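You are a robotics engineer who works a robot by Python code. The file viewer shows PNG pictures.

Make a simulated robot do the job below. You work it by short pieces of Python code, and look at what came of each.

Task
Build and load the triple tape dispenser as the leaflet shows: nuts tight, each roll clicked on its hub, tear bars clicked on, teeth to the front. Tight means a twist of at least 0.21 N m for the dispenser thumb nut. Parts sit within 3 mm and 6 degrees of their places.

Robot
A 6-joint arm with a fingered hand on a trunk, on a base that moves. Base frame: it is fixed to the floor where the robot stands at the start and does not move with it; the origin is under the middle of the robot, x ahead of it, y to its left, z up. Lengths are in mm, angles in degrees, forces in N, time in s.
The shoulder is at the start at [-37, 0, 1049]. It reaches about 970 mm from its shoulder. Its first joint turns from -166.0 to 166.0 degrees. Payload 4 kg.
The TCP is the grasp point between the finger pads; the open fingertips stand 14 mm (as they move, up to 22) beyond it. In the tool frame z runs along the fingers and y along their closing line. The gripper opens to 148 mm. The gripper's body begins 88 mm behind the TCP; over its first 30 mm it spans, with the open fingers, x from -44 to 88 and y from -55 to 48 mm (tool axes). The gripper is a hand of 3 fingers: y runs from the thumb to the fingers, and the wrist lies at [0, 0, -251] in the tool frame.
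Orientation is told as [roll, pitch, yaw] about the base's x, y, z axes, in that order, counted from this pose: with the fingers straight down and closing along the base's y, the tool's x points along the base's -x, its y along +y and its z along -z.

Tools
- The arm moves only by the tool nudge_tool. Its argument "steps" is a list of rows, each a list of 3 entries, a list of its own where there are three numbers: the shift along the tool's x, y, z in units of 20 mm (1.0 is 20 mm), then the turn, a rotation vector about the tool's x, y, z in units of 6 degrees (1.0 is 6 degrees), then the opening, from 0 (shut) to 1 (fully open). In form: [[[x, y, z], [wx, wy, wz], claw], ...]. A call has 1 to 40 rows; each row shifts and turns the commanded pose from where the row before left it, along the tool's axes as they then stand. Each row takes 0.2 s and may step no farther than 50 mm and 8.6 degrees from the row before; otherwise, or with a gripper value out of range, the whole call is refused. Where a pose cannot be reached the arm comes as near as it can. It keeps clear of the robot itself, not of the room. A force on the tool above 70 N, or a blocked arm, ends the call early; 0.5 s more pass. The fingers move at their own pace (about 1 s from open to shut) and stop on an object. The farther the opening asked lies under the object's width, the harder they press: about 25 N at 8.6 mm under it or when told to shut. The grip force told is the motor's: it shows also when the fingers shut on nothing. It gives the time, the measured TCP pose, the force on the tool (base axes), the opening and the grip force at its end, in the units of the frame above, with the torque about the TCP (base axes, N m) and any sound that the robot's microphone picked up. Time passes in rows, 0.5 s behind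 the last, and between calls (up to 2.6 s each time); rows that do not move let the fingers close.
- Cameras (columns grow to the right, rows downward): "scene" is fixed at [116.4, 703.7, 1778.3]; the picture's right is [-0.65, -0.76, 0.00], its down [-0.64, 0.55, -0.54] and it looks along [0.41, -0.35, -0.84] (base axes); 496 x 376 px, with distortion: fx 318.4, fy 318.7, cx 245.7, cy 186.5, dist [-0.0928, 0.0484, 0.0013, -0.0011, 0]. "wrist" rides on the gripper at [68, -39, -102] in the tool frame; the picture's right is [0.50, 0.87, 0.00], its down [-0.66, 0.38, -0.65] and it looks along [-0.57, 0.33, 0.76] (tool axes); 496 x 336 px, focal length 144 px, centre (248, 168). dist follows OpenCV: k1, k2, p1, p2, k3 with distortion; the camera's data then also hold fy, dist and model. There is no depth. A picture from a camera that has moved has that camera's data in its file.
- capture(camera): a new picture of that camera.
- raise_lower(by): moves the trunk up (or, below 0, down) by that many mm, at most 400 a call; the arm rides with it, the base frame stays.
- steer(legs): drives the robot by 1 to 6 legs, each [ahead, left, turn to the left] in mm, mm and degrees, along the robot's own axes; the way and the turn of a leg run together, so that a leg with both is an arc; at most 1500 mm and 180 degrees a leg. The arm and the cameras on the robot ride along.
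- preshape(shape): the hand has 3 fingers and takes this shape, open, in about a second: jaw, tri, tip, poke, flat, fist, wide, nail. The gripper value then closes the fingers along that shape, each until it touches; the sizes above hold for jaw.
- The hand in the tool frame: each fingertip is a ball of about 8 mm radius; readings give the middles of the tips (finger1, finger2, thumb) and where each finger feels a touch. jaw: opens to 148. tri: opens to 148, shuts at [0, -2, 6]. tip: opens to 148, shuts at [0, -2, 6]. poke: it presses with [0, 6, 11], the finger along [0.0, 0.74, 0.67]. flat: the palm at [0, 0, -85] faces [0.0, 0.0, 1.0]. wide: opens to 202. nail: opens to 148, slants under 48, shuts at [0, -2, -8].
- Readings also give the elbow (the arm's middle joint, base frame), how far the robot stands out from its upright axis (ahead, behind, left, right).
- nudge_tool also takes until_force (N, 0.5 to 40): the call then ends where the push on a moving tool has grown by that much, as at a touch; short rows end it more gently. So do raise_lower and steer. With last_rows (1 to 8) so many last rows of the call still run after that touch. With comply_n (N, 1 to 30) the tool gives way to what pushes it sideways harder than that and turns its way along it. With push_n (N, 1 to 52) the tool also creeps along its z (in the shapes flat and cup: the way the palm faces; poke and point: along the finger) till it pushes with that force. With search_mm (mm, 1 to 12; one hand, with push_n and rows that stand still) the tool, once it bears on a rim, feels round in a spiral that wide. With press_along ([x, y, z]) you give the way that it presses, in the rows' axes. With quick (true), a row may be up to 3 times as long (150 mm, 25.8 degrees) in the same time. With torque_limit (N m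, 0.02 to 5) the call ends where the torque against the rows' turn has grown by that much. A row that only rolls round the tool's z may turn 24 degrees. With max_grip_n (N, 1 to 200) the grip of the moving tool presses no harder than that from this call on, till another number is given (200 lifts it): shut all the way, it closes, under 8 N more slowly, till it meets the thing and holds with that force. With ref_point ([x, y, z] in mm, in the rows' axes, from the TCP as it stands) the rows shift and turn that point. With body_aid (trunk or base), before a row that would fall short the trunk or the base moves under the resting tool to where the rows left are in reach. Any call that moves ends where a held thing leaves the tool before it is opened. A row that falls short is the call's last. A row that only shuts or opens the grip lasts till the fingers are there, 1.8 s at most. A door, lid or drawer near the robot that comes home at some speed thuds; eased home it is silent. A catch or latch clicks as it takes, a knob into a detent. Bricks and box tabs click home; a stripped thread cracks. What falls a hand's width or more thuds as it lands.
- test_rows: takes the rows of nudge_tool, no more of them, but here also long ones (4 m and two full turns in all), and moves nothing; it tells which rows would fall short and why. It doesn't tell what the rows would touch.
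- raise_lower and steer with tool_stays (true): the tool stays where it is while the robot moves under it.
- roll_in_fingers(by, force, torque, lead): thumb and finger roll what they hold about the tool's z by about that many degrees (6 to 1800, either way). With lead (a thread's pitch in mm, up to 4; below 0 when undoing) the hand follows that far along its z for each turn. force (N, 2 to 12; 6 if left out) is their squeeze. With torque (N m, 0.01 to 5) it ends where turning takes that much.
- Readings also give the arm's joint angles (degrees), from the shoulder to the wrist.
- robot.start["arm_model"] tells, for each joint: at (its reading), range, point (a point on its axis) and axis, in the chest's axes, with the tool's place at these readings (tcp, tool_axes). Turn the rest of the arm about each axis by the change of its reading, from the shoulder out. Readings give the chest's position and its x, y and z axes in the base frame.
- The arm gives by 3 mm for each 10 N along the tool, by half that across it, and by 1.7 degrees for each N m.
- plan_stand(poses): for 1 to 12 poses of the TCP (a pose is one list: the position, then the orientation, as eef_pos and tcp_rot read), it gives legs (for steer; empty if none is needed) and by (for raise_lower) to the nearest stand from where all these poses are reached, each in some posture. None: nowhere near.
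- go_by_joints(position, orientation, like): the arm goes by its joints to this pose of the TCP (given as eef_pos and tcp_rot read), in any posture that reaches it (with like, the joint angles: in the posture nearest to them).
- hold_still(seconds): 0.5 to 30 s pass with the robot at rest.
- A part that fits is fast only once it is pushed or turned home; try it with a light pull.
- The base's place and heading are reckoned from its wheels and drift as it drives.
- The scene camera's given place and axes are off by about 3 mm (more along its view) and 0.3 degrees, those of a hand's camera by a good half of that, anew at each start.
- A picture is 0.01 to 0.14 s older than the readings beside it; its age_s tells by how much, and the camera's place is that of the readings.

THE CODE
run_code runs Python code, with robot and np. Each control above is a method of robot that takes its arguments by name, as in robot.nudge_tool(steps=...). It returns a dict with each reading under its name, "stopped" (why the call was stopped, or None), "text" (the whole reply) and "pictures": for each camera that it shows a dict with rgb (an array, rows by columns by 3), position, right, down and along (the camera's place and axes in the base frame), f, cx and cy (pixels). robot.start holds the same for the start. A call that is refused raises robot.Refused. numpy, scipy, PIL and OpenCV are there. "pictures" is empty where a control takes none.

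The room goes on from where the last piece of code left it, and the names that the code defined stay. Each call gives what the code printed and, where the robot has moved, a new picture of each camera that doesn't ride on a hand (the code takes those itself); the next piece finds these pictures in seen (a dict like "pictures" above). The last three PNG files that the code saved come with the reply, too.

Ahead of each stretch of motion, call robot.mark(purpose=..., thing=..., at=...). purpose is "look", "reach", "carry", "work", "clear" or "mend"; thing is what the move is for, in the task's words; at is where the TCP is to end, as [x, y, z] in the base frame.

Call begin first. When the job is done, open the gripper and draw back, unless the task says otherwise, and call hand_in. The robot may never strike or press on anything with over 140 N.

Request:
begin()

```text
The code runs in /workdir/runs/start0.
time: 0.0
eef_pos: [308.1, 154.5, 1053.5]
tcp_rot: [0.0, 0.0, -0.1]
wrist_force: [0.4, 0.1, 0.3]
torque: [0.01, -0.01, 0.01]
gripper_width: 148.0
finger_force: 0.0
shape: jaw
fingertips: [[70.9, 40.7, 6.7], [-71.1, 41.3, 5.5], [0.1, -81.8, 6.0]]
joint angles: [-27.4, -7.2, 0.0, 113.8, -5.3, 64.4, -60.7]
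elbow: [21.1, -5.2, 1418.9]
trunk travel left (down, up): [-200.0, 117.0]
robot x, y, heading: [-0.7, -1.9, -0.2]
stands out: [392.0, 309.0, 355.0, 260.0]
chest position: [-67.3, -0.5, 1053.9]
chest axes: [[0.9839, 0.0, -0.1789], [0.0, 1.0, 0.0], [0.1789, 0.0, 0.9839]]
at 0 s; pictures: scene
```

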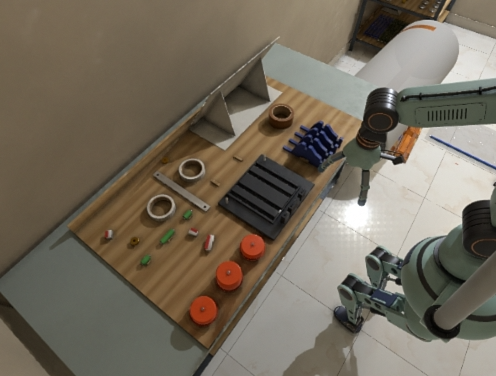

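```python
import numpy as np, cv2
from PIL import Image
print({k:v for k,v in robot.start.items() if k not in('pictures',)})
r=robot.capture(camera='scene')
print(r['text'])
P=r['pictures']['scene']; print({k:v for k,v in P.items() if k!='rgb'})
Image.fromarray(P['rgb']).resize((1488,1128),Image.LANCZOS).save('s.png')
r=robot.capture(camera='wrist')
W=r['pictures']['wrist']; print({k:v for k,v in W.items() if k!='rgb'})
Image.fromarray(W['rgb']).resize((1488,1008),Image.LANCZOS).save('w.png')
```

```text
{'stopped': None, 'text': 'time: 0.0\neef_pos: [308.1, 154.5, 1053.5]\ntcp_rot: [0.0, 0.0, -0.1]\nwrist_force: [0.4, 0.1, 0.3]\ntorque: [0.01, -0.01, 0.01]\ngripper_width: 148.0\nfinger_force: 0.0\nshape: jaw\nfingertips: [[70.9, 40.7, 6.7], [-71.1, 41.3, 5.5], [0.1, -81.8, 6.0]]\njoint angles: [-27.4, -7.2, 0.0, 113.8, -5.3, 64.4, -60.7]\nelbow: [21.1, -5.2, 1418.9]\ntrunk travel left (down, up): [-200.0, 117.0]\nrobot x, y, heading: [-0.7, -1.9, -0.2]\nstands out: [392.0, 309.0, 355.0, 260.0]\nchest position: [-67.3, -0.5, 1053.9]\nchest axes: [[0.9839, 0.0, -0.1789], [0.0, 1.0, 0.0], [0.1789, 0.0, 0.9839]]', 'time': 0.0, 'eef_pos': [308.1, 154.5, 1053.5], 'tcp_rot': [0.0, 0.0, -0.1], 'wrist_force': [0.4, 0.1, 0.3], 'torque': [0.01, -0.01, 0.01], 'gripper_width': 148.0, 'finger_force': 0.0, 'shape': 'jaw', 'fingertips': [[70.9, 40.7, 6.7], [-71.1, 41.3, 5.5], [0.1, -81.8, 6.0]], 'joint angles': [-27.4, -7.2, 0.0, 113.8, -5.3, 64.4, -60.7], 'elbow': [21.1, -5.2, 1418.9], 'trunk travel left (down, up)': [-200.0, 117.0], 'robot x, y, heading': [-0.7, -1.9, -0.2], 'stands out': [392.0, 309.0, 355.0, 260.0], 'chest position': [-67.3, -0.5, 1053.9], 'chest axes': [[0.9839, 0.0, -0.1789], [0.0, 1.0, 0.0], [0.1789, 0.0, 0.9839]], 'arm_model': {'at': [-27.44, -7.19, 0.0, 113.75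, -5.25, 64.36, -60.66], 'range': [[-164.0, 164.0], [-84.0, 118.0], [0.0, 0.0], [2.0, 147.0], [-164.0, 164.0], [-115.0, 115.0], [-172.0, 172.0]], 'point': [[30.0, 0.0, -167.5], [30.0, 0.0, 0.0], [17.5, -6.5, 111.4], [21.9, -4.2, 376.2], [125.6, 49.6, 381.1], [325.5, 153.4, 314.1], [338.0, 153.4, 245.3]], 'axis': [[0.0, 0.0, -1.0], [-0.4608, 0.8875, 0.0], [0.0, 0.0, 0.0], [-0.4608, 0.8875, 0.0], [0.8507, 0.4417, -0.2851], [-0.482, 0.8718, -0.0877], [0.179, 0.0, -0.9838]], 'slides': [False, False, False, False, False, False, False], 'tcp': [370.4, 153.4, 67.5], 'tool_axes': [[-0.9838, 0.0, -0.179], [0.0, 1.0, 0.0], [0.179, 0.0, -0.9838]]}}
taken
{'position': array([ 116.4,  703.7, 1778.3]), 'right': array([-0.6518, -0.7584,  0.    ]), 'down': array([-0.6387,  0.5489, -0.5393]), 'along': array([ 0.409 , -0.3515, -0.8421]), 'f': 318.4, 'cx': 245.7, 'cy': 186.5, 'fy': 318.7, 'dist': array([-0.0928,  0.0484,  0.0013, -0.0011,  0.    ]), 'model': 'radial', 'age_s': 0.086}
{'position': array([ 243. ,  113.3, 1155.7]), 'right': array([-0.5004,  0.8657,  0.0012]), 'down': array([0.6552, 0.3778, 0.6542]), 'along': array([ 0.566 ,  0.3281, -0.7564]), 'f': 144.3, 'cx': 248.0, 'cy': 168.0, 'age_s': 0.091}
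at 0 s; pictures: s.png, w.png
```

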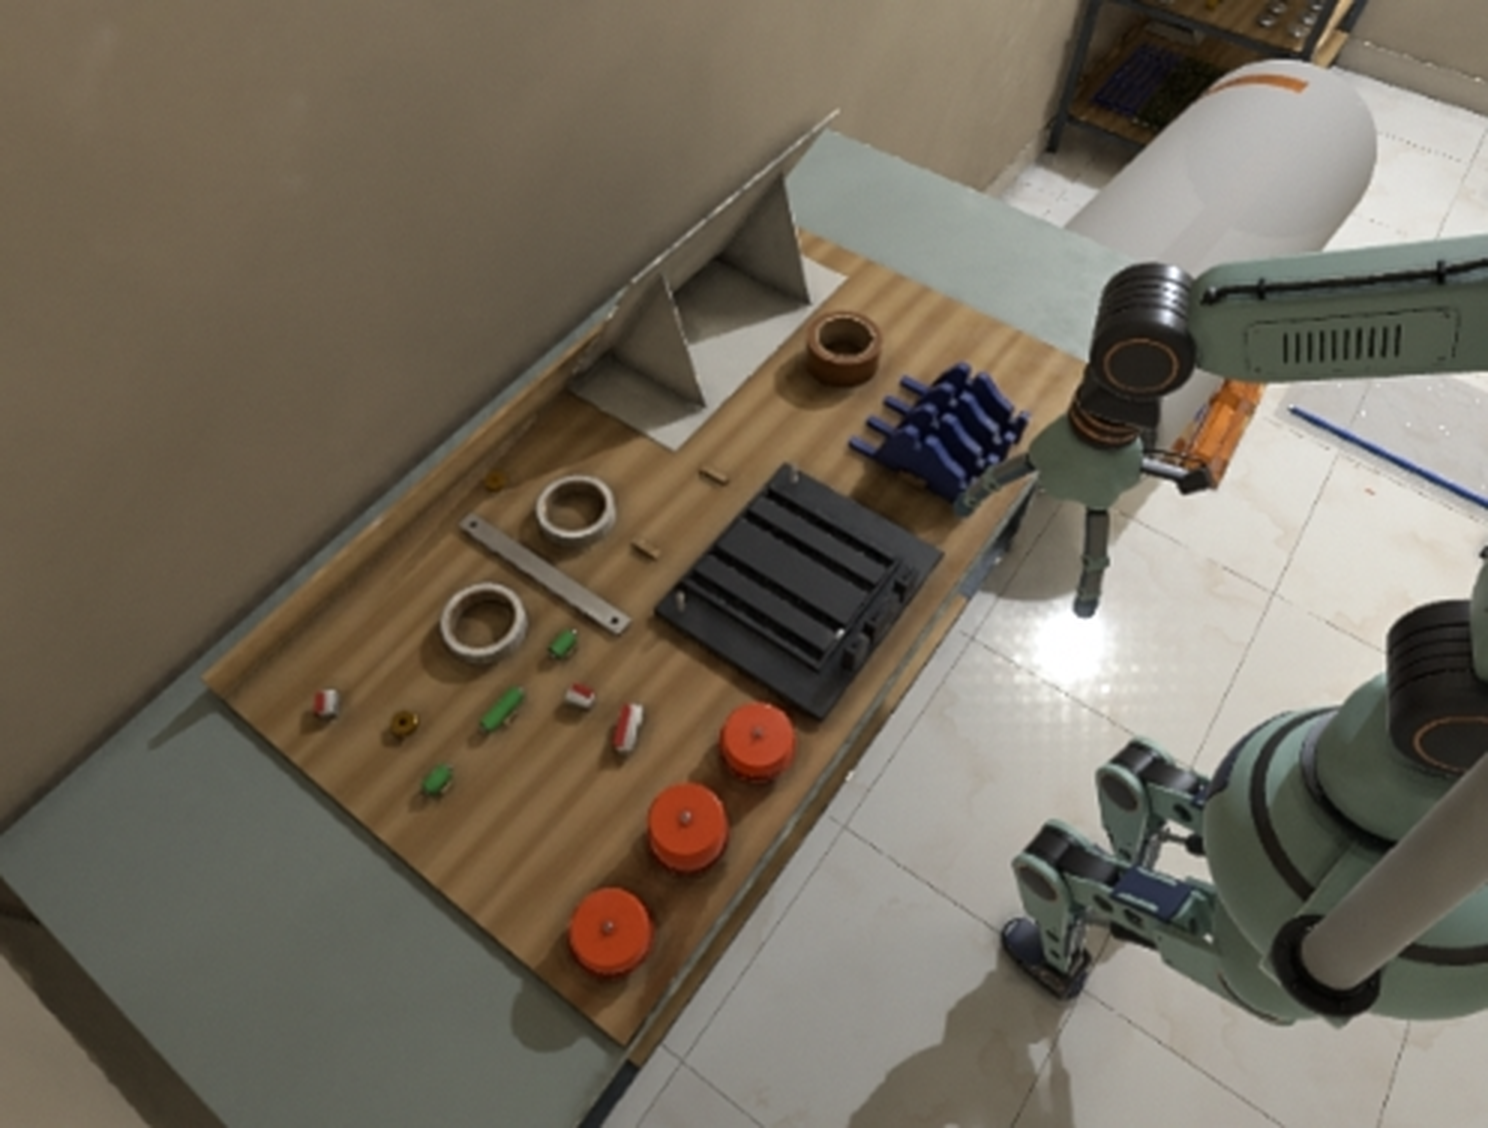

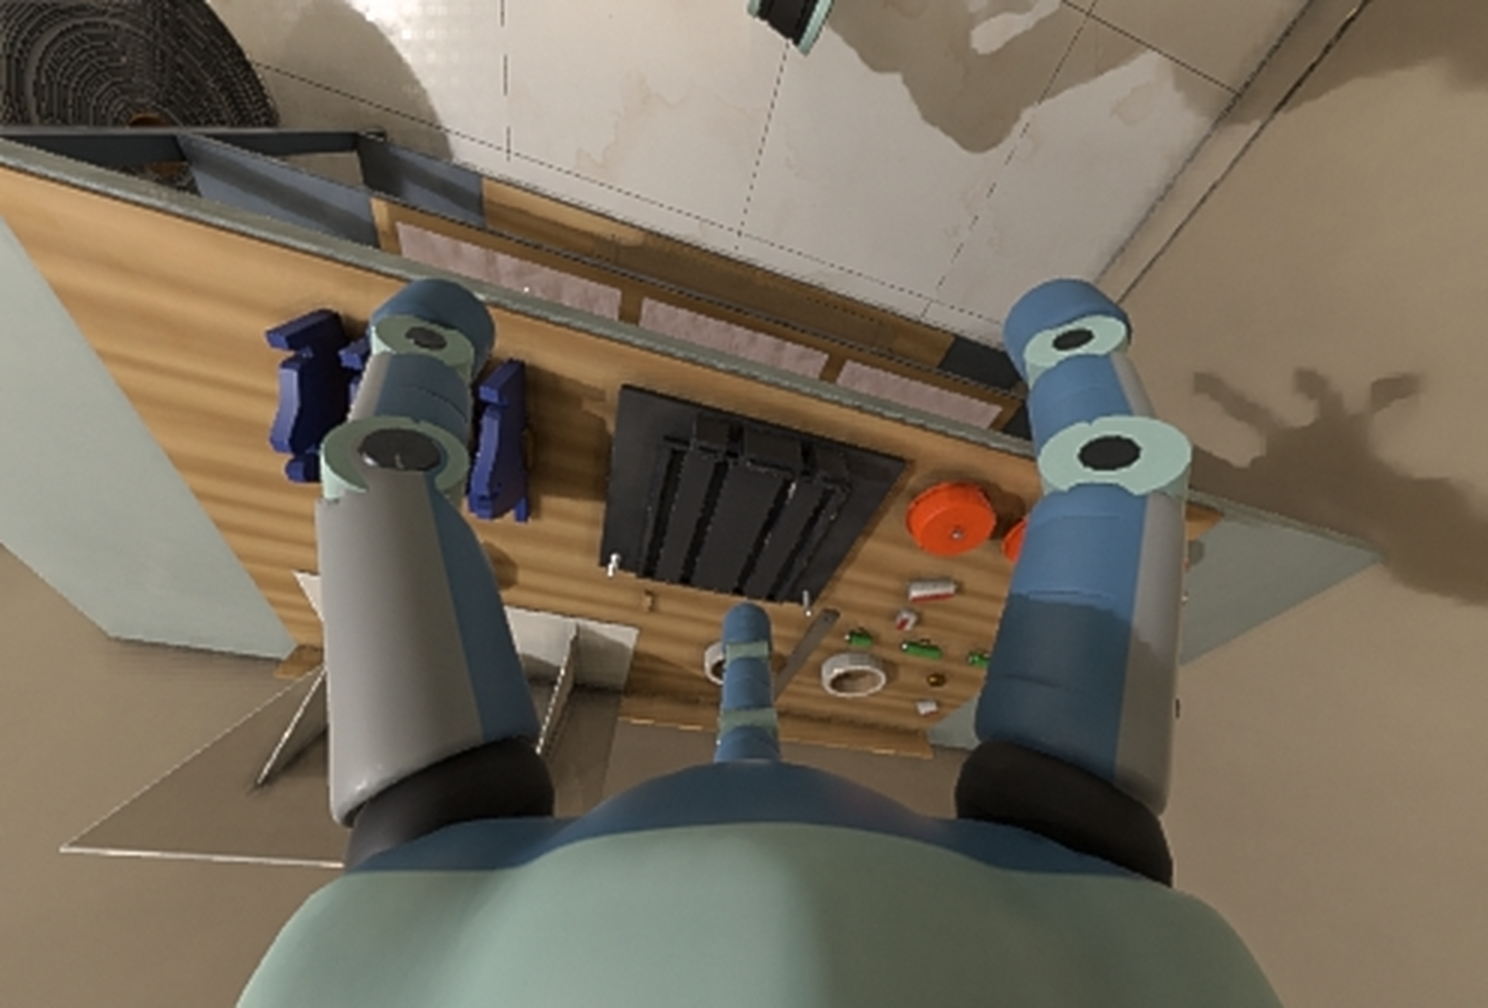

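```python
def cap(cam,n=1):
    ims=[]
    for i in range(n):
        p=robot.capture(camera=cam)['pictures'][cam]; ims.append(p['rgb'].astype(np.float32))
    p=dict(p); p['rgb']=np.mean(ims,0); return p
def crop(p,x0,y0,x1,y1,s,name,gamma=1.0,rot=False):
    im=p['rgb'][y0:y1,x0:x1]
    im=255*(np.clip(im,0,255)/255.)**gamma
    im=cv2.resize(im.astype(np.float32),None,fx=s,fy=s,interpolation=cv2.INTER_CUBIC)
    im=np.clip(im,0,255).astype(np.uint8)
    if rot: im=im[::-1,::-1]
    Image.fromarray(np.ascontiguousarray(im)).save(name)
S0=cap('scene',12); W0=cap('wrist',12)
crop(S0,170,20,360,200,7,'a.png',0.7)
crop(S0,60,140,320,360,6,'b.png',0.7)
crop(W0,0,80,420,300,4,'c.png',0.7,True)
```

```text
at 0 s; pictures: a.png, b.png, c.png
```

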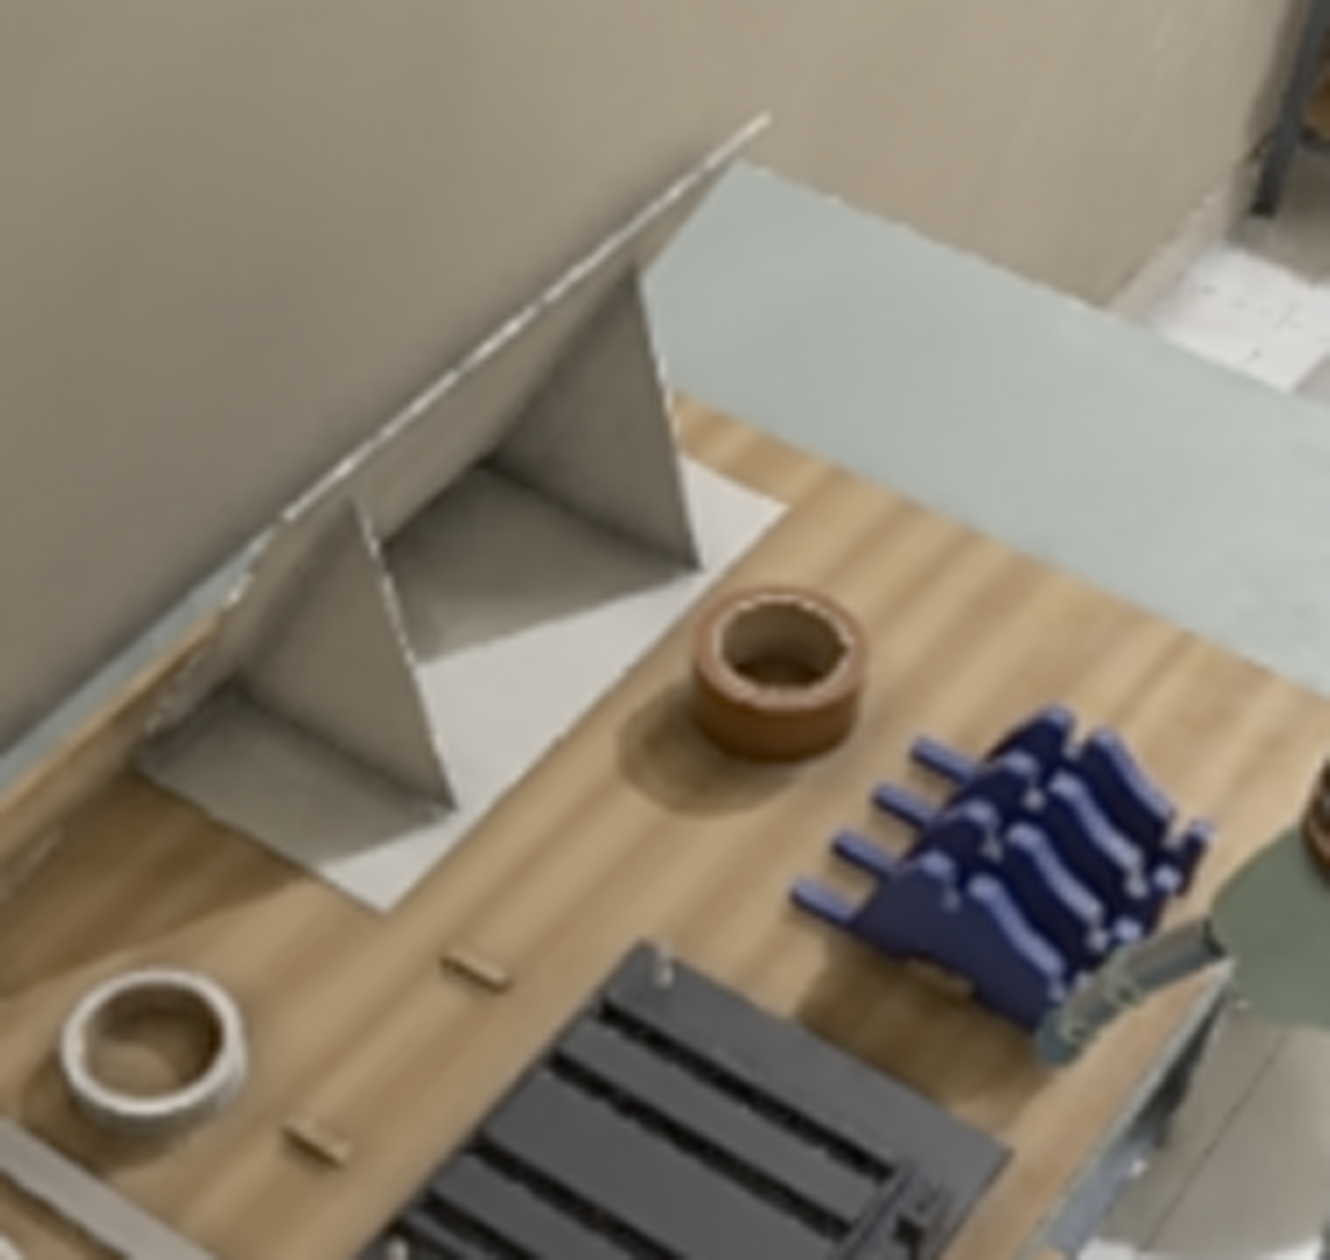

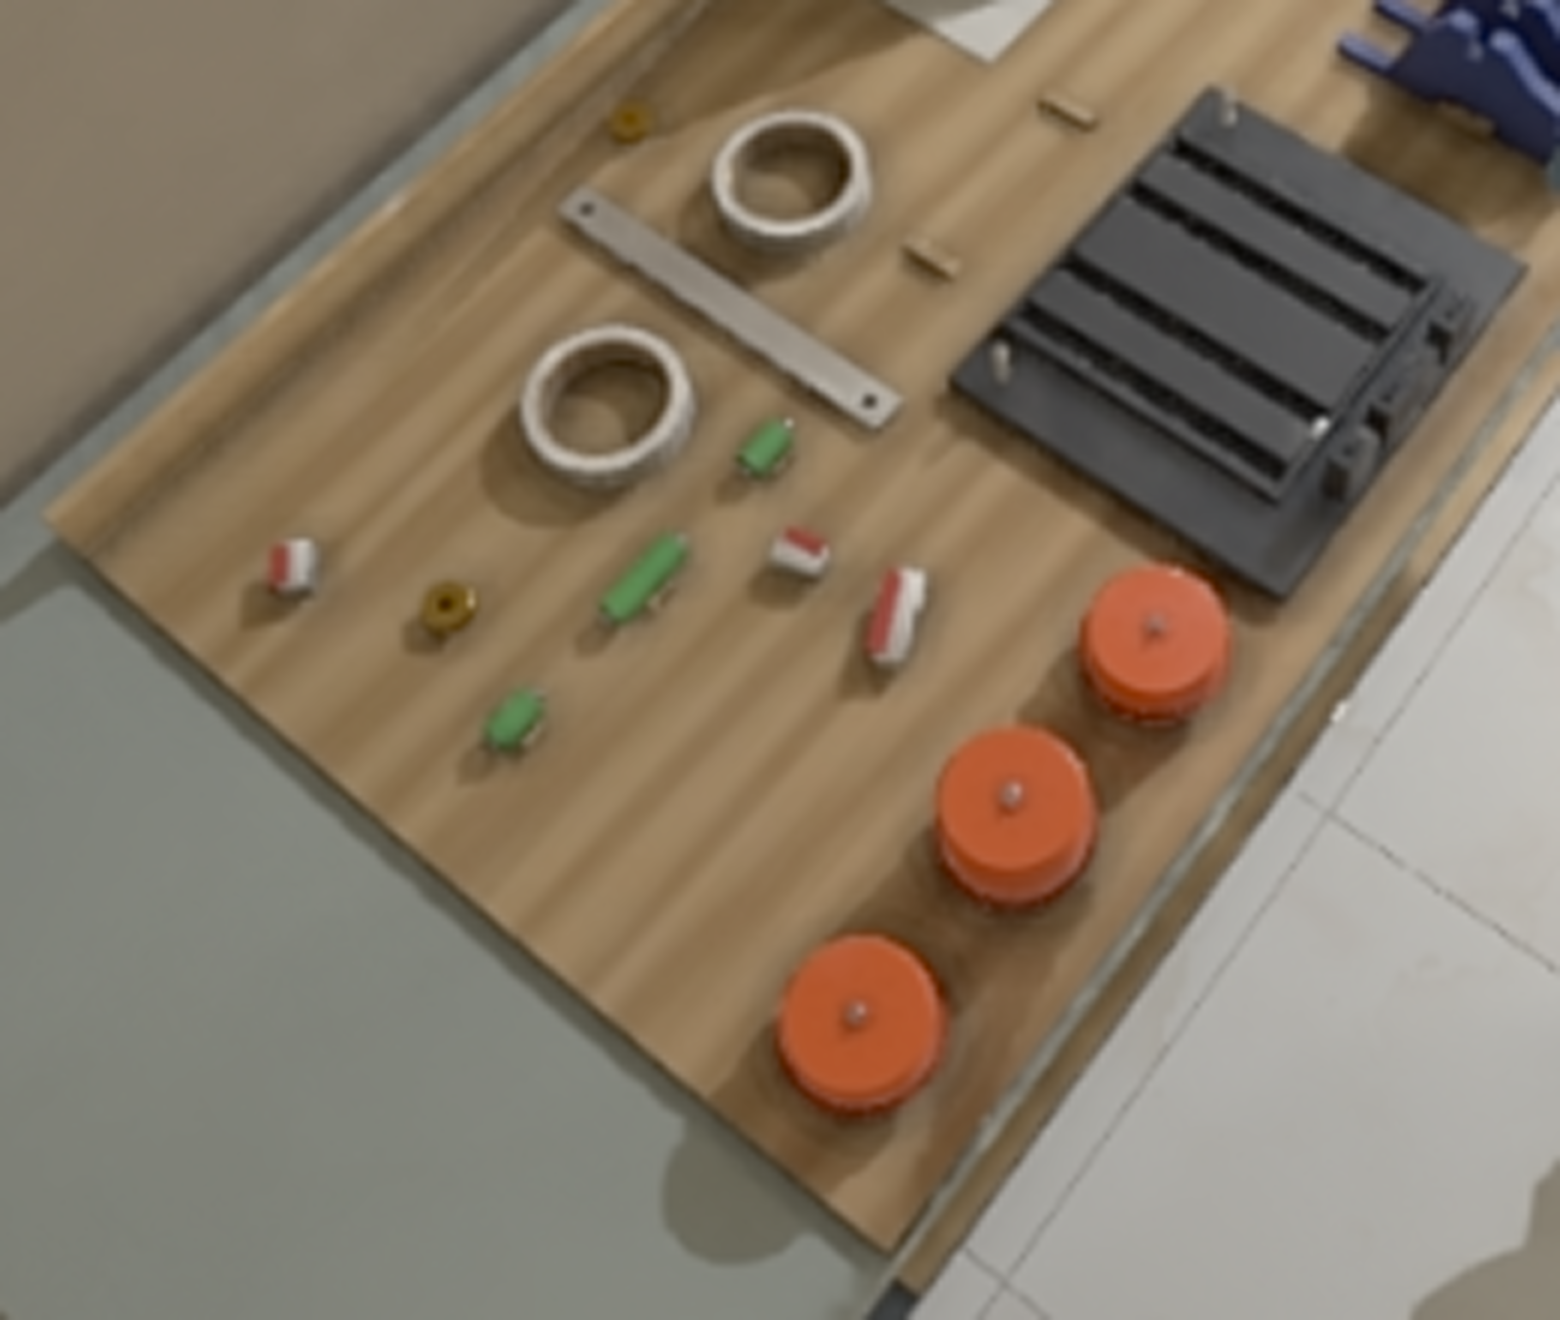

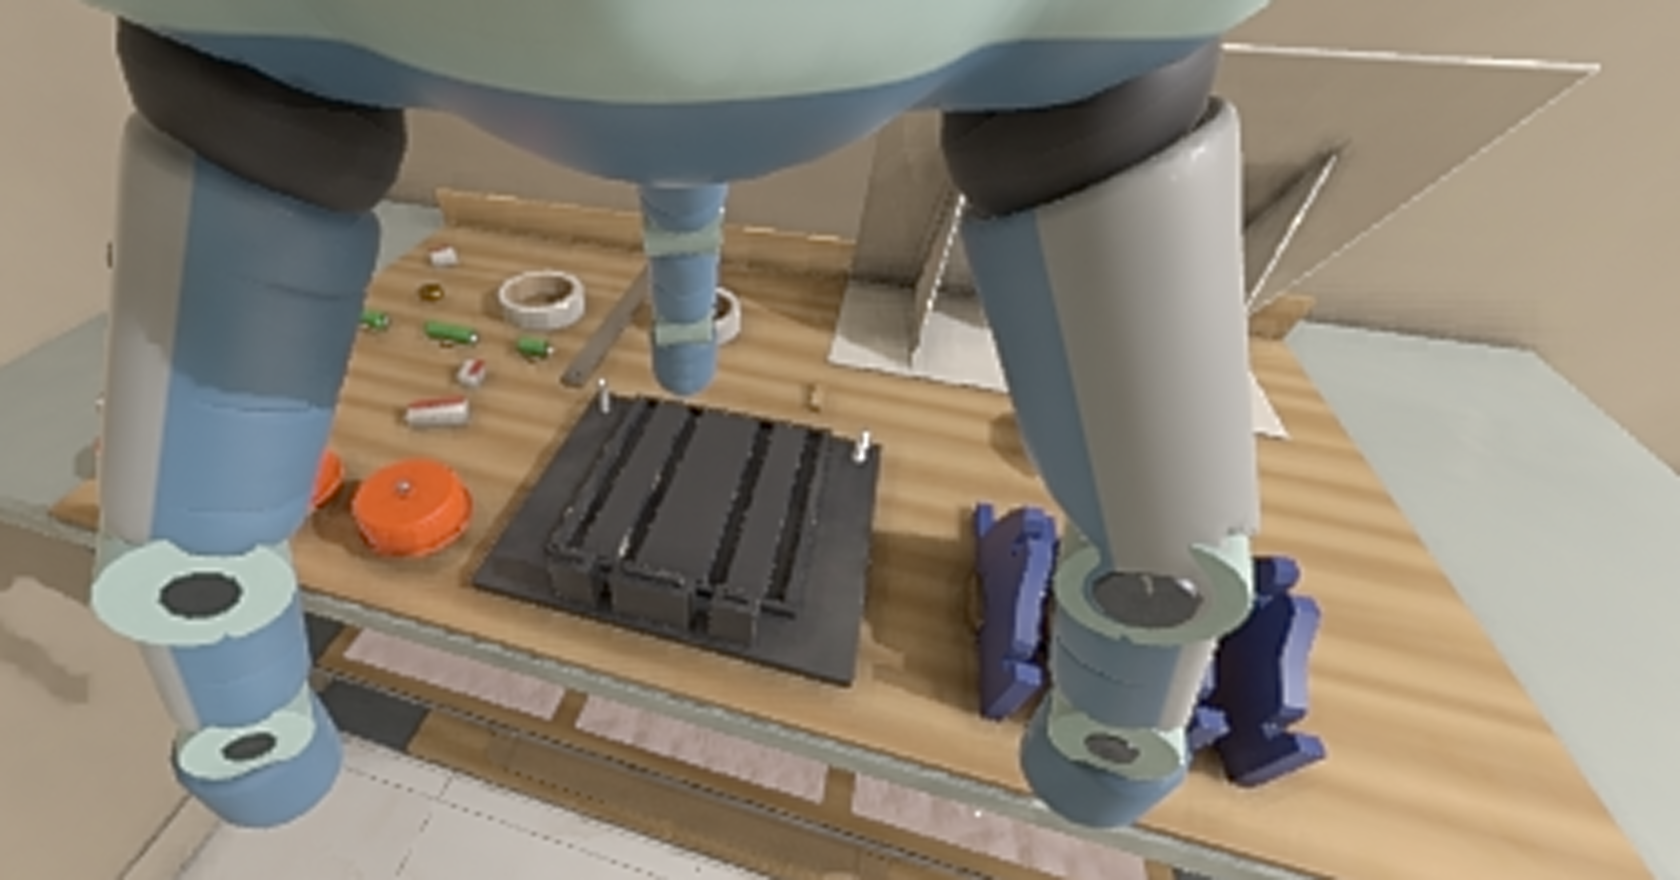

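```python
def ray(p,u,v):
    if 'dist' in p and p.get('dist') is not None:
        K=np.array([[p['f'],0,p['cx']],[0,p.get('fy',p['f']),p['cy']],[0,0,1]])
        x,y=cv2.undistortPoints(np.array([[[u,v]]],float),K,np.array(p['dist'],float))[0,0]
    else:
        x,y=(u-p['cx'])/p['f'],(v-p['cy'])/p['f']
    d=x*np.array(p['right'])+y*np.array(p['down'])+np.array(p['along'])
    return np.array(p['position'],float),d/np.linalg.norm(d)
def onz(p,u,v,z):
    o,d=ray(p,u,v); return o+d*(z-o[2])/d[2]
def tri(*obs):
    A=np.zeros((3,3));b=np.zeros(3);rs=[]
    for p,u,v in obs:
        o,d=ray(p,u,v); M=np.eye(3)-np.outer(d,d); A+=M;b+=M@o; rs.append((o,M))
    X=np.linalg.solve(A,b)
    return X,[round(float(np.linalg.norm(M@(X-o))),1) for o,M in rs]
def proj(p,X):
    X=np.atleast_2d(np.array(X,float))-np.array(p['position'])
    c=np.stack([X@np.array(p['right']),X@np.array(p['down']),X@np.array(p['along'])],1)
    x,y=c[:,0]/c[:,2],c[:,1]/c[:,2]
    if 'dist' in p and p.get('dist') is not None:
        k1,k2,p1,p2,k3=p['dist']; r2=x*x+y*y; f=1+k1*r2+k2*r2*r2+k3*r2**3
        x,y=x*f+2*p1*x*y+p2*(r2+2*x*x),y*f+p1*(r2+2*y*y)+2*p2*x*y
    return np.stack([p['f']*x+p['cx'],p.get('fy',p['f'])*y+p['cy']],1)
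A=lambda x,y:(S0,170+(x+.5)/7-.5,20+(y+.5)/7-.5)
B=lambda x,y:(S0,60+(x+.5)/6-.5,140+(y+.5)/6-.5)
C=lambda x,y:(W0,420-(x+.5)/4-.5,300-(y+.5)/4-.5)
np.set_printoptions(precision=1,suppress=True)
for n,o in dict(standfootL=(A(385,910),C(830,360)),standfootR=(A(790,510),C(1287,436)),standtopR=(A(768,117),C(1598,68)),
  standbackL=(A(135,765),C(850,280)),gus=(A(455,806),C(912,368)),gustopR=(A(638,262),C(1338,150)),
  baseFL=(B(1282,590),C(473,580)),baseFR=(B(1526,266),C(853,683)),baseBR=(B(1212,88),C(882,447)),
  hub=(B(1155,622),C(403,486)),nut=(B(448,603),C(431,291)),tb=(B(292,562),C(442,256)),roll=(B(603,400),C(541,290)),hole=(B(869,401),C(574,378)),dowel=(B(1067,110),C(815,397))).items():
    print(n,*tri(*o))
```

```text
standfootL [773.5 247.8 809.5] [2.8, 2.8]
standfootR [ 857.4 -151.9  815.4] [1.7, 1.7]
standtopR [ 902.5 -146.2 1070.7] [1.1, 1.1]
standbackL [957.1 290.1 807.5] [2.4, 2.4]
gus [807.4 169.  807.6] [1.3, 1.3]
gustopR [ 911.   -59.  1012.2] [1.6, 1.6]
baseFL [374.  364.6 819.4] [0.5, 0.5]
baseFR [434.1 104.7 814.8] [2.7, 2.7]
baseBR [657.7 157.7 817. ] [3.0, 3.0]
hub [394.8 439.4 857.2] [1.6, 1.6]
nut [666.7 713.8 814.3] [1.7, 1.7]
tb [741.8 769.4 816. ] [0.3, 0.3]
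roll [712.1 580.3 828. ] [3.4, 3.4]
hole [618.2 461.8 809. ] [0.3, 0.3]
dowel [707.9 237.3 809.4] [1.5, 1.5]
at 0 s; pictures: none, as the robot has not moved
```

```python
for n,o in dict(railL=(B(45,513),C(438,190)),boardFL=(B(892,1252),C(50,517)),tblBR=(A(738,160),C(1530,348))).items():
    print(n,*tri(*o))
def ortho(p,z,x0,x1,y0,y1,s,name=None,yaw=0,org=(0,0),gamma=0.7,grid=50):
    # image: up=+x, left=+y  (in frame rotated by yaw about org)
    xs=np.arange(x1,x0,-1/s); ys=np.arange(y1,y0,-1/s)
    X,Y=np.meshgrid(xs,ys,indexing='ij')
    c,sn=np.cos(np.radians(yaw)),np.sin(np.radians(yaw))
    Pw=np.stack([org[0]+c*X-sn*Y,org[1]+sn*X+c*Y,np.full_like(X,z)],-1).reshape(-1,3)
    uv=proj(p,Pw).reshape(X.shape+(2,)).astype(np.float32)
    beh=((Pw-p['position'])@p['along']).reshape(X.shape)<=1
    uv[beh]=-10
    im=cv2.remap(p['rgb'].astype(np.float32),uv[...,0],uv[...,1],cv2.INTER_CUBIC)
    im=(255*(np.clip(im,0,255)/255)**gamma).astype(np.uint8).copy()
    if grid:
        ov=im.copy()
        for gx in range(int(np.ceil(x0/grid))*grid,int(x1)+1,grid):
            r=int(round((x1-gx)*s)); cv2.line(ov,(0,r),(im.shape[1],r),(0,255,255),1)
        for gy in range(int(np.ceil(y0/grid))*grid,int(y1)+1,grid):
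            cc=int(round((y1-gy)*s)); cv2.line(ov,(cc,0),(cc,im.shape[0]),(0,255,255),1)
        im=cv2.addWeighted(ov,0.3,im,0.7,0)
        for gx in range(int(np.ceil(x0/grid))*grid,int(x1)+1,grid):
            cv2.putText(im,str(gx),(0,int(round((x1-gx)*s))-2),0,0.45,(255,255,0),1)
        for gy in range(int(np.ceil(y0/grid))*grid,int(y1)+1,grid):
            cv2.putText(im,str(gy),(int(round((y1-gy)*s))+2,12),0,0.45,(255,255,0),1)
    if name: Image.fromarray(im).save(name)
    return im
ortho(S0,808,250,1150,-450,900,1.2,'a.png',yaw=12.5);
```

```text
railL [836.5 859.  850.6] [0.7, 0.7]
boardFL [253.6 724.4 801.5] [1.1, 1.1]
tblBR [1155.3 -388.3  817.9] [1.7, 1.7]
at 0 s; pictures: a.png
```

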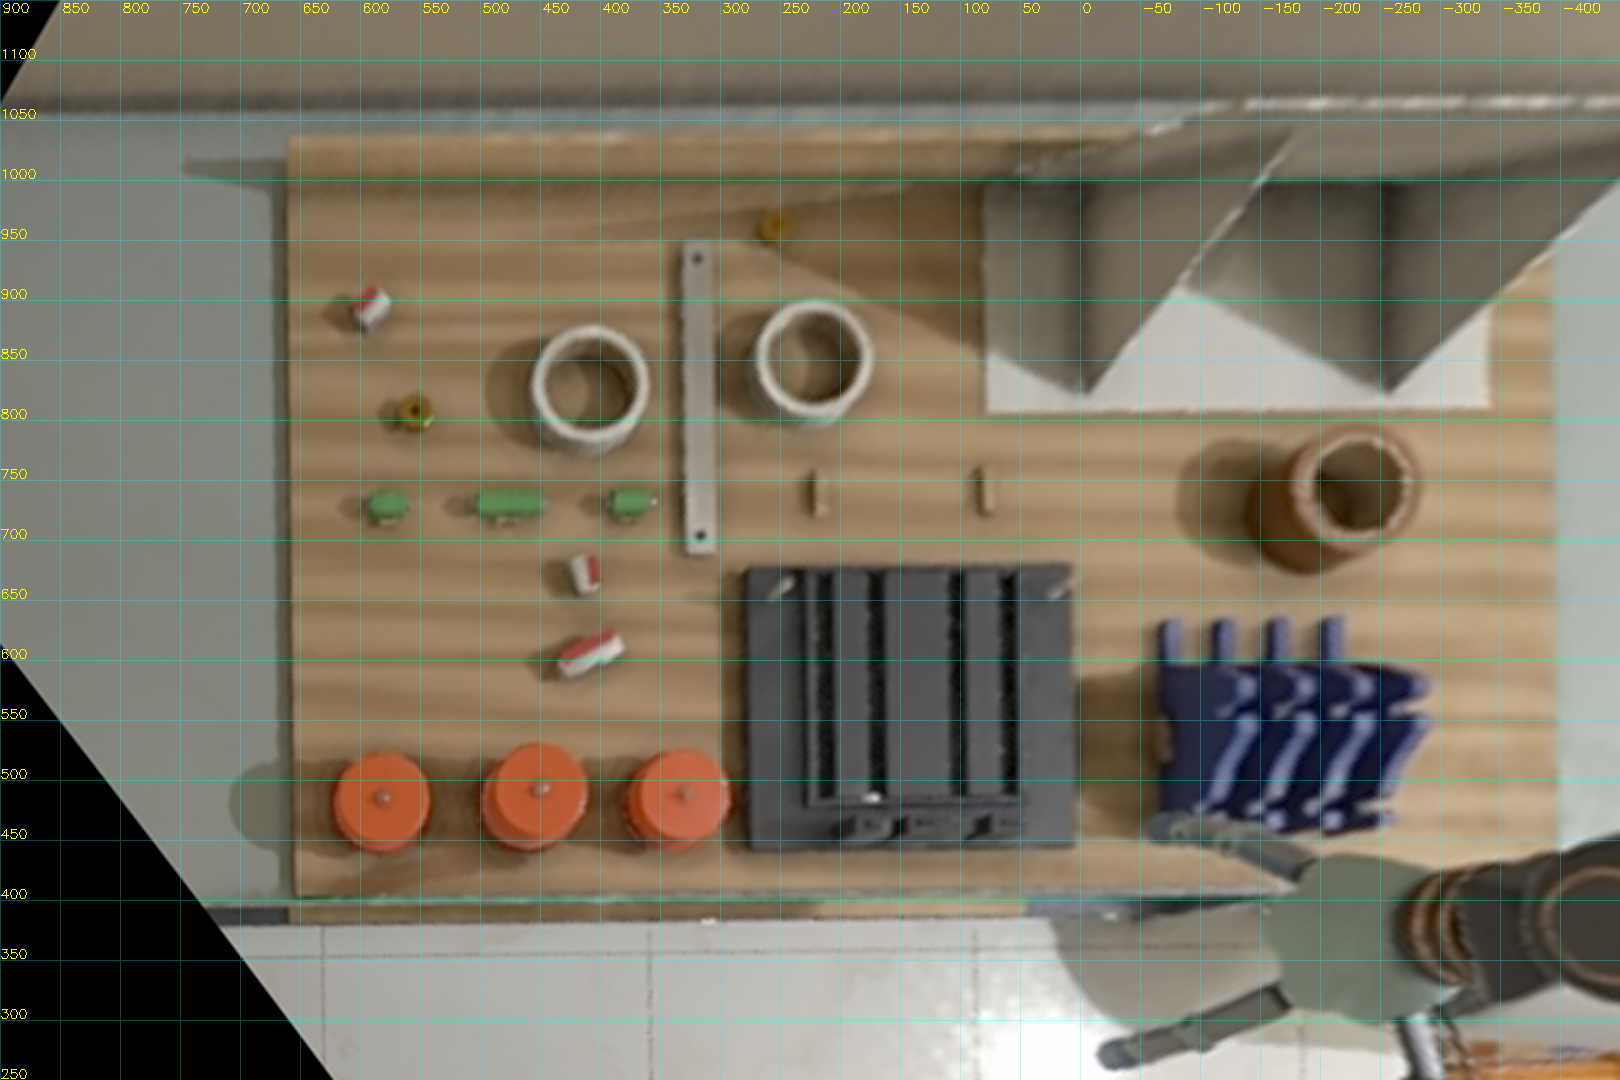

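```python
TY=12.6
def Rz(a):
    a=np.radians(a); return np.array([[np.cos(a),-np.sin(a),0],[np.sin(a),np.cos(a),0],[0,0,1]])
def Rx(a):
    a=np.radians(a); return np.array([[1,0,0],[0,np.cos(a),-np.sin(a)],[0,np.sin(a),np.cos(a)]])
def Ry(a):
    a=np.radians(a); return np.array([[np.cos(a),0,np.sin(a)],[0,1,0],[-np.sin(a),0,np.cos(a)]])
RT=Rz(TY)
toT=lambda X:np.array(X,float)@RT
toB=lambda U:np.array(U,float)@RT.T
F=lambda x,y:(S0,(x+.5)/3-.5,(y+.5)/3-.5)
print('wall foot',toT(onz(*F(1000,200),0)),toT(onz(*F(1040,170),0)))
print('toe',onz(*F(1008,930),10),'heel',onz(*F(1085,990),10))
for z in (300,400,500): print('knee',z,onz(*F(1020,870),z),onz(*F(1100,780),z))
crop(S0,300,0,496,376,4,'a.png',0.7)
crop(W0,0,0,496,170,3,'b.png',0.7,True)
for u,v,z,yw in [(940,-130,1100,150),(940,-130,1100,-210),(900,-130,1050,150)]:
    print(robot.plan_stand(poses=[list(toB([u,v,z]))+[0,0,yw+TY]])['text'])
```

```text
wall foot [ 1085.4 -1748.4     0. ] [ 1056.6 -1961.4     0. ]
toe [ 65.6 109.9  10. ] heel [-92.3  84.9  10. ]
knee 300 [121.2 125.5 300. ] [129.5 -84.3 300. ]
knee 400 [120.9 164.6 400. ] [128.6 -31.  400. ]
knee 500 [120.5 203.7 500. ] [127.8  22.3 500. ]
legs: None
by: None
legs: None
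by: None
legs: None
by: None
at 0 s; pictures: scene, a.png, b.png
```

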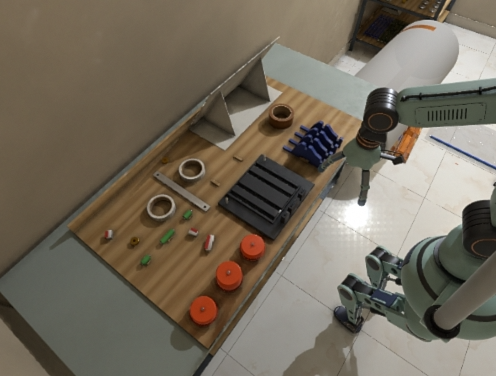

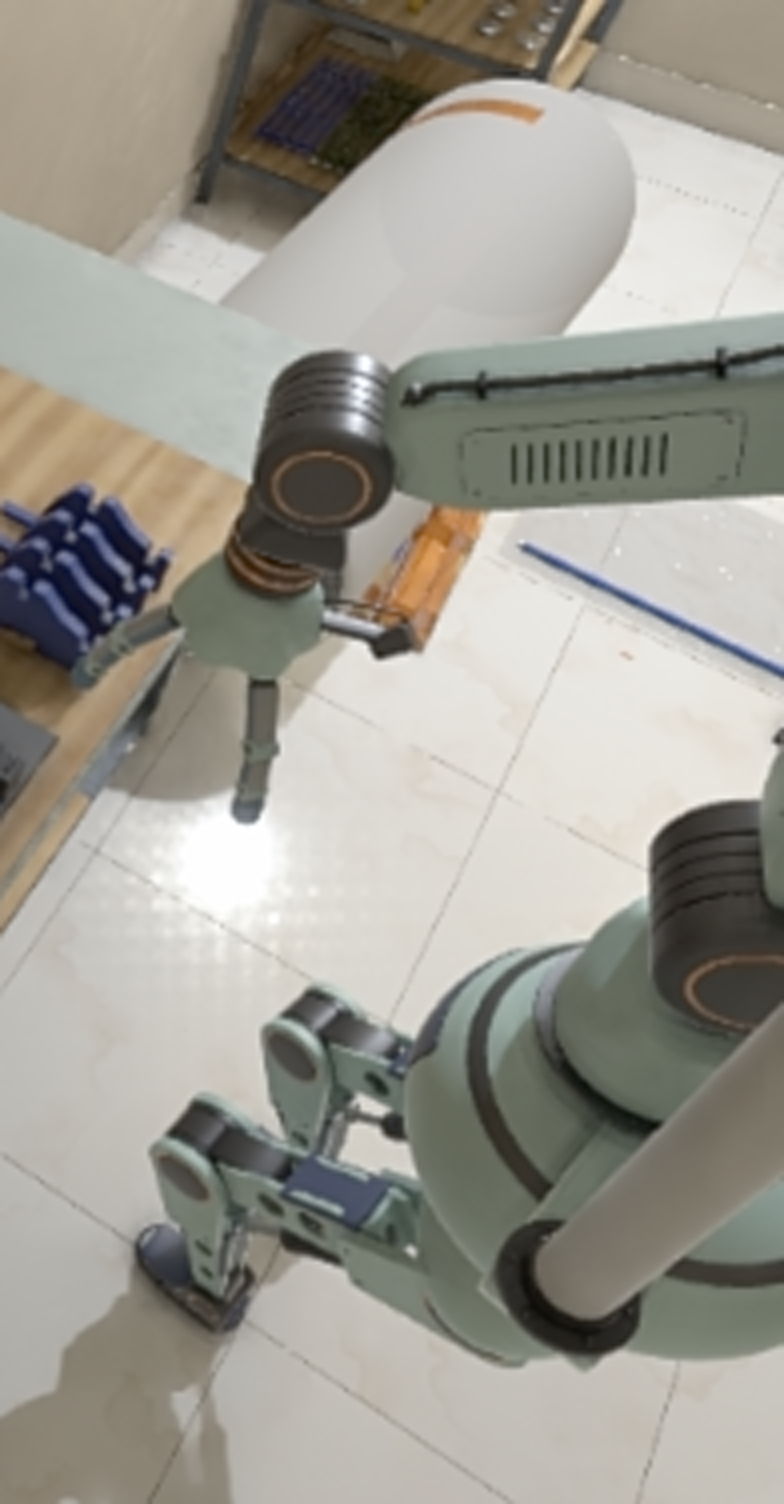

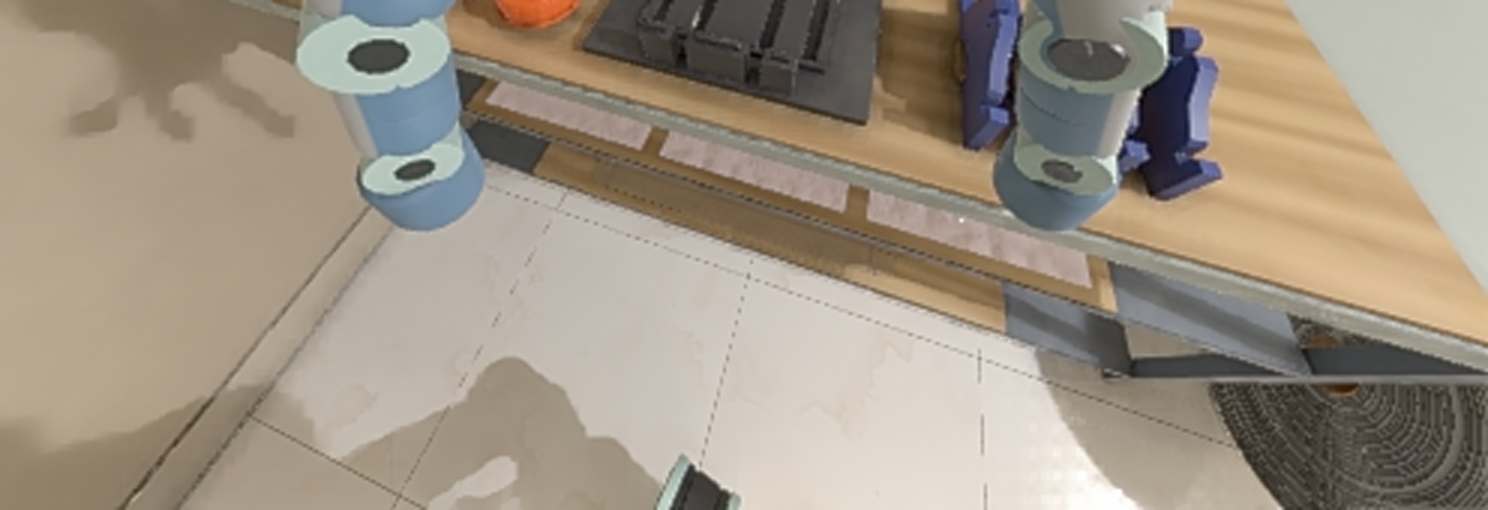

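```python
crop(W0,90,20,380,170,5,'a.png',0.7,True)
crop(S0,170,130,370,376,5,'b.png',0.7)
D=lambda x,y:(W0,496-(x+.5)/3-.5,170-(y+.5)/3-.5)
def onu(p,x,y,u):
    o,d=ray(p,x,y); o=toT(o); d=toT(d); return o+d*(u-o[0])/d[0]
for n,pt in dict(topedge=(760,150),pinktop=(760,165),pinkbot=(760,190),dark=(760,215),woodbot=(760,252),legfoot=(1110,375),knee=(685,457)).items():
    print(n,[onu(*D(*pt),u) for u in (400,420,450)],toT(onz(*D(*pt),0)))
print('knee',tri(D(690,462),F(1030,860)))
for z in (600,700,800,900): print('belly',z,onz(*F(1204,830),z))
```

```text
topedge [array([400. ,  86. , 812.2]), array([420. ,  90.1, 762.5]), array([450. ,  96.3, 687.9])] [726.6 153.3   0. ]
pinktop [array([400. ,  85. , 780.4]), array([420.,  89., 726.]), array([450. ,  94.9, 644.5])] [687.2 142.1   0. ]
pinkbot [array([400. ,  83. , 716.4]), array([420. ,  86.7, 652.8]), array([450. ,  92.2, 557.4])] [625.3 124.5   0. ]
dark [array([400. ,  80.4, 633.7]), array([420. ,  83.7, 558.1]), array([450. ,  88.6, 444.8])] [567.7 108.1   0. ]
woodbot [array([400. ,  74.7, 454.6]), array([420. ,  77.2, 353. ]), array([450. ,  81. , 200.8])] [489.6  85.9  -0. ]
legfoot [array([ 400. , -371.7,  455.2]), array([ 420. , -433.9,  353.8]), array([ 450. , -527.1,  201.7])] [ 489.8 -650.7    0. ]
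knee [array([ 400. ,  -12. , 2320.7]), array([ 420. ,  -22.1, 2489.3]), array([ 450. ,  -37.2, 2742.3])] [124.8 126.6   0. ]
knee (array([130.2, 128.3, 356.5]), [9.9, 9.9])
belly 600 [ -4.3  27.2 600. ]
belly 700 [  6.   84.6 700. ]
belly 800 [ 16.2 142.  800. ]
belly 900 [ 26.5 199.4 900. ]
at 0 s; pictures: a.png, b.png
```

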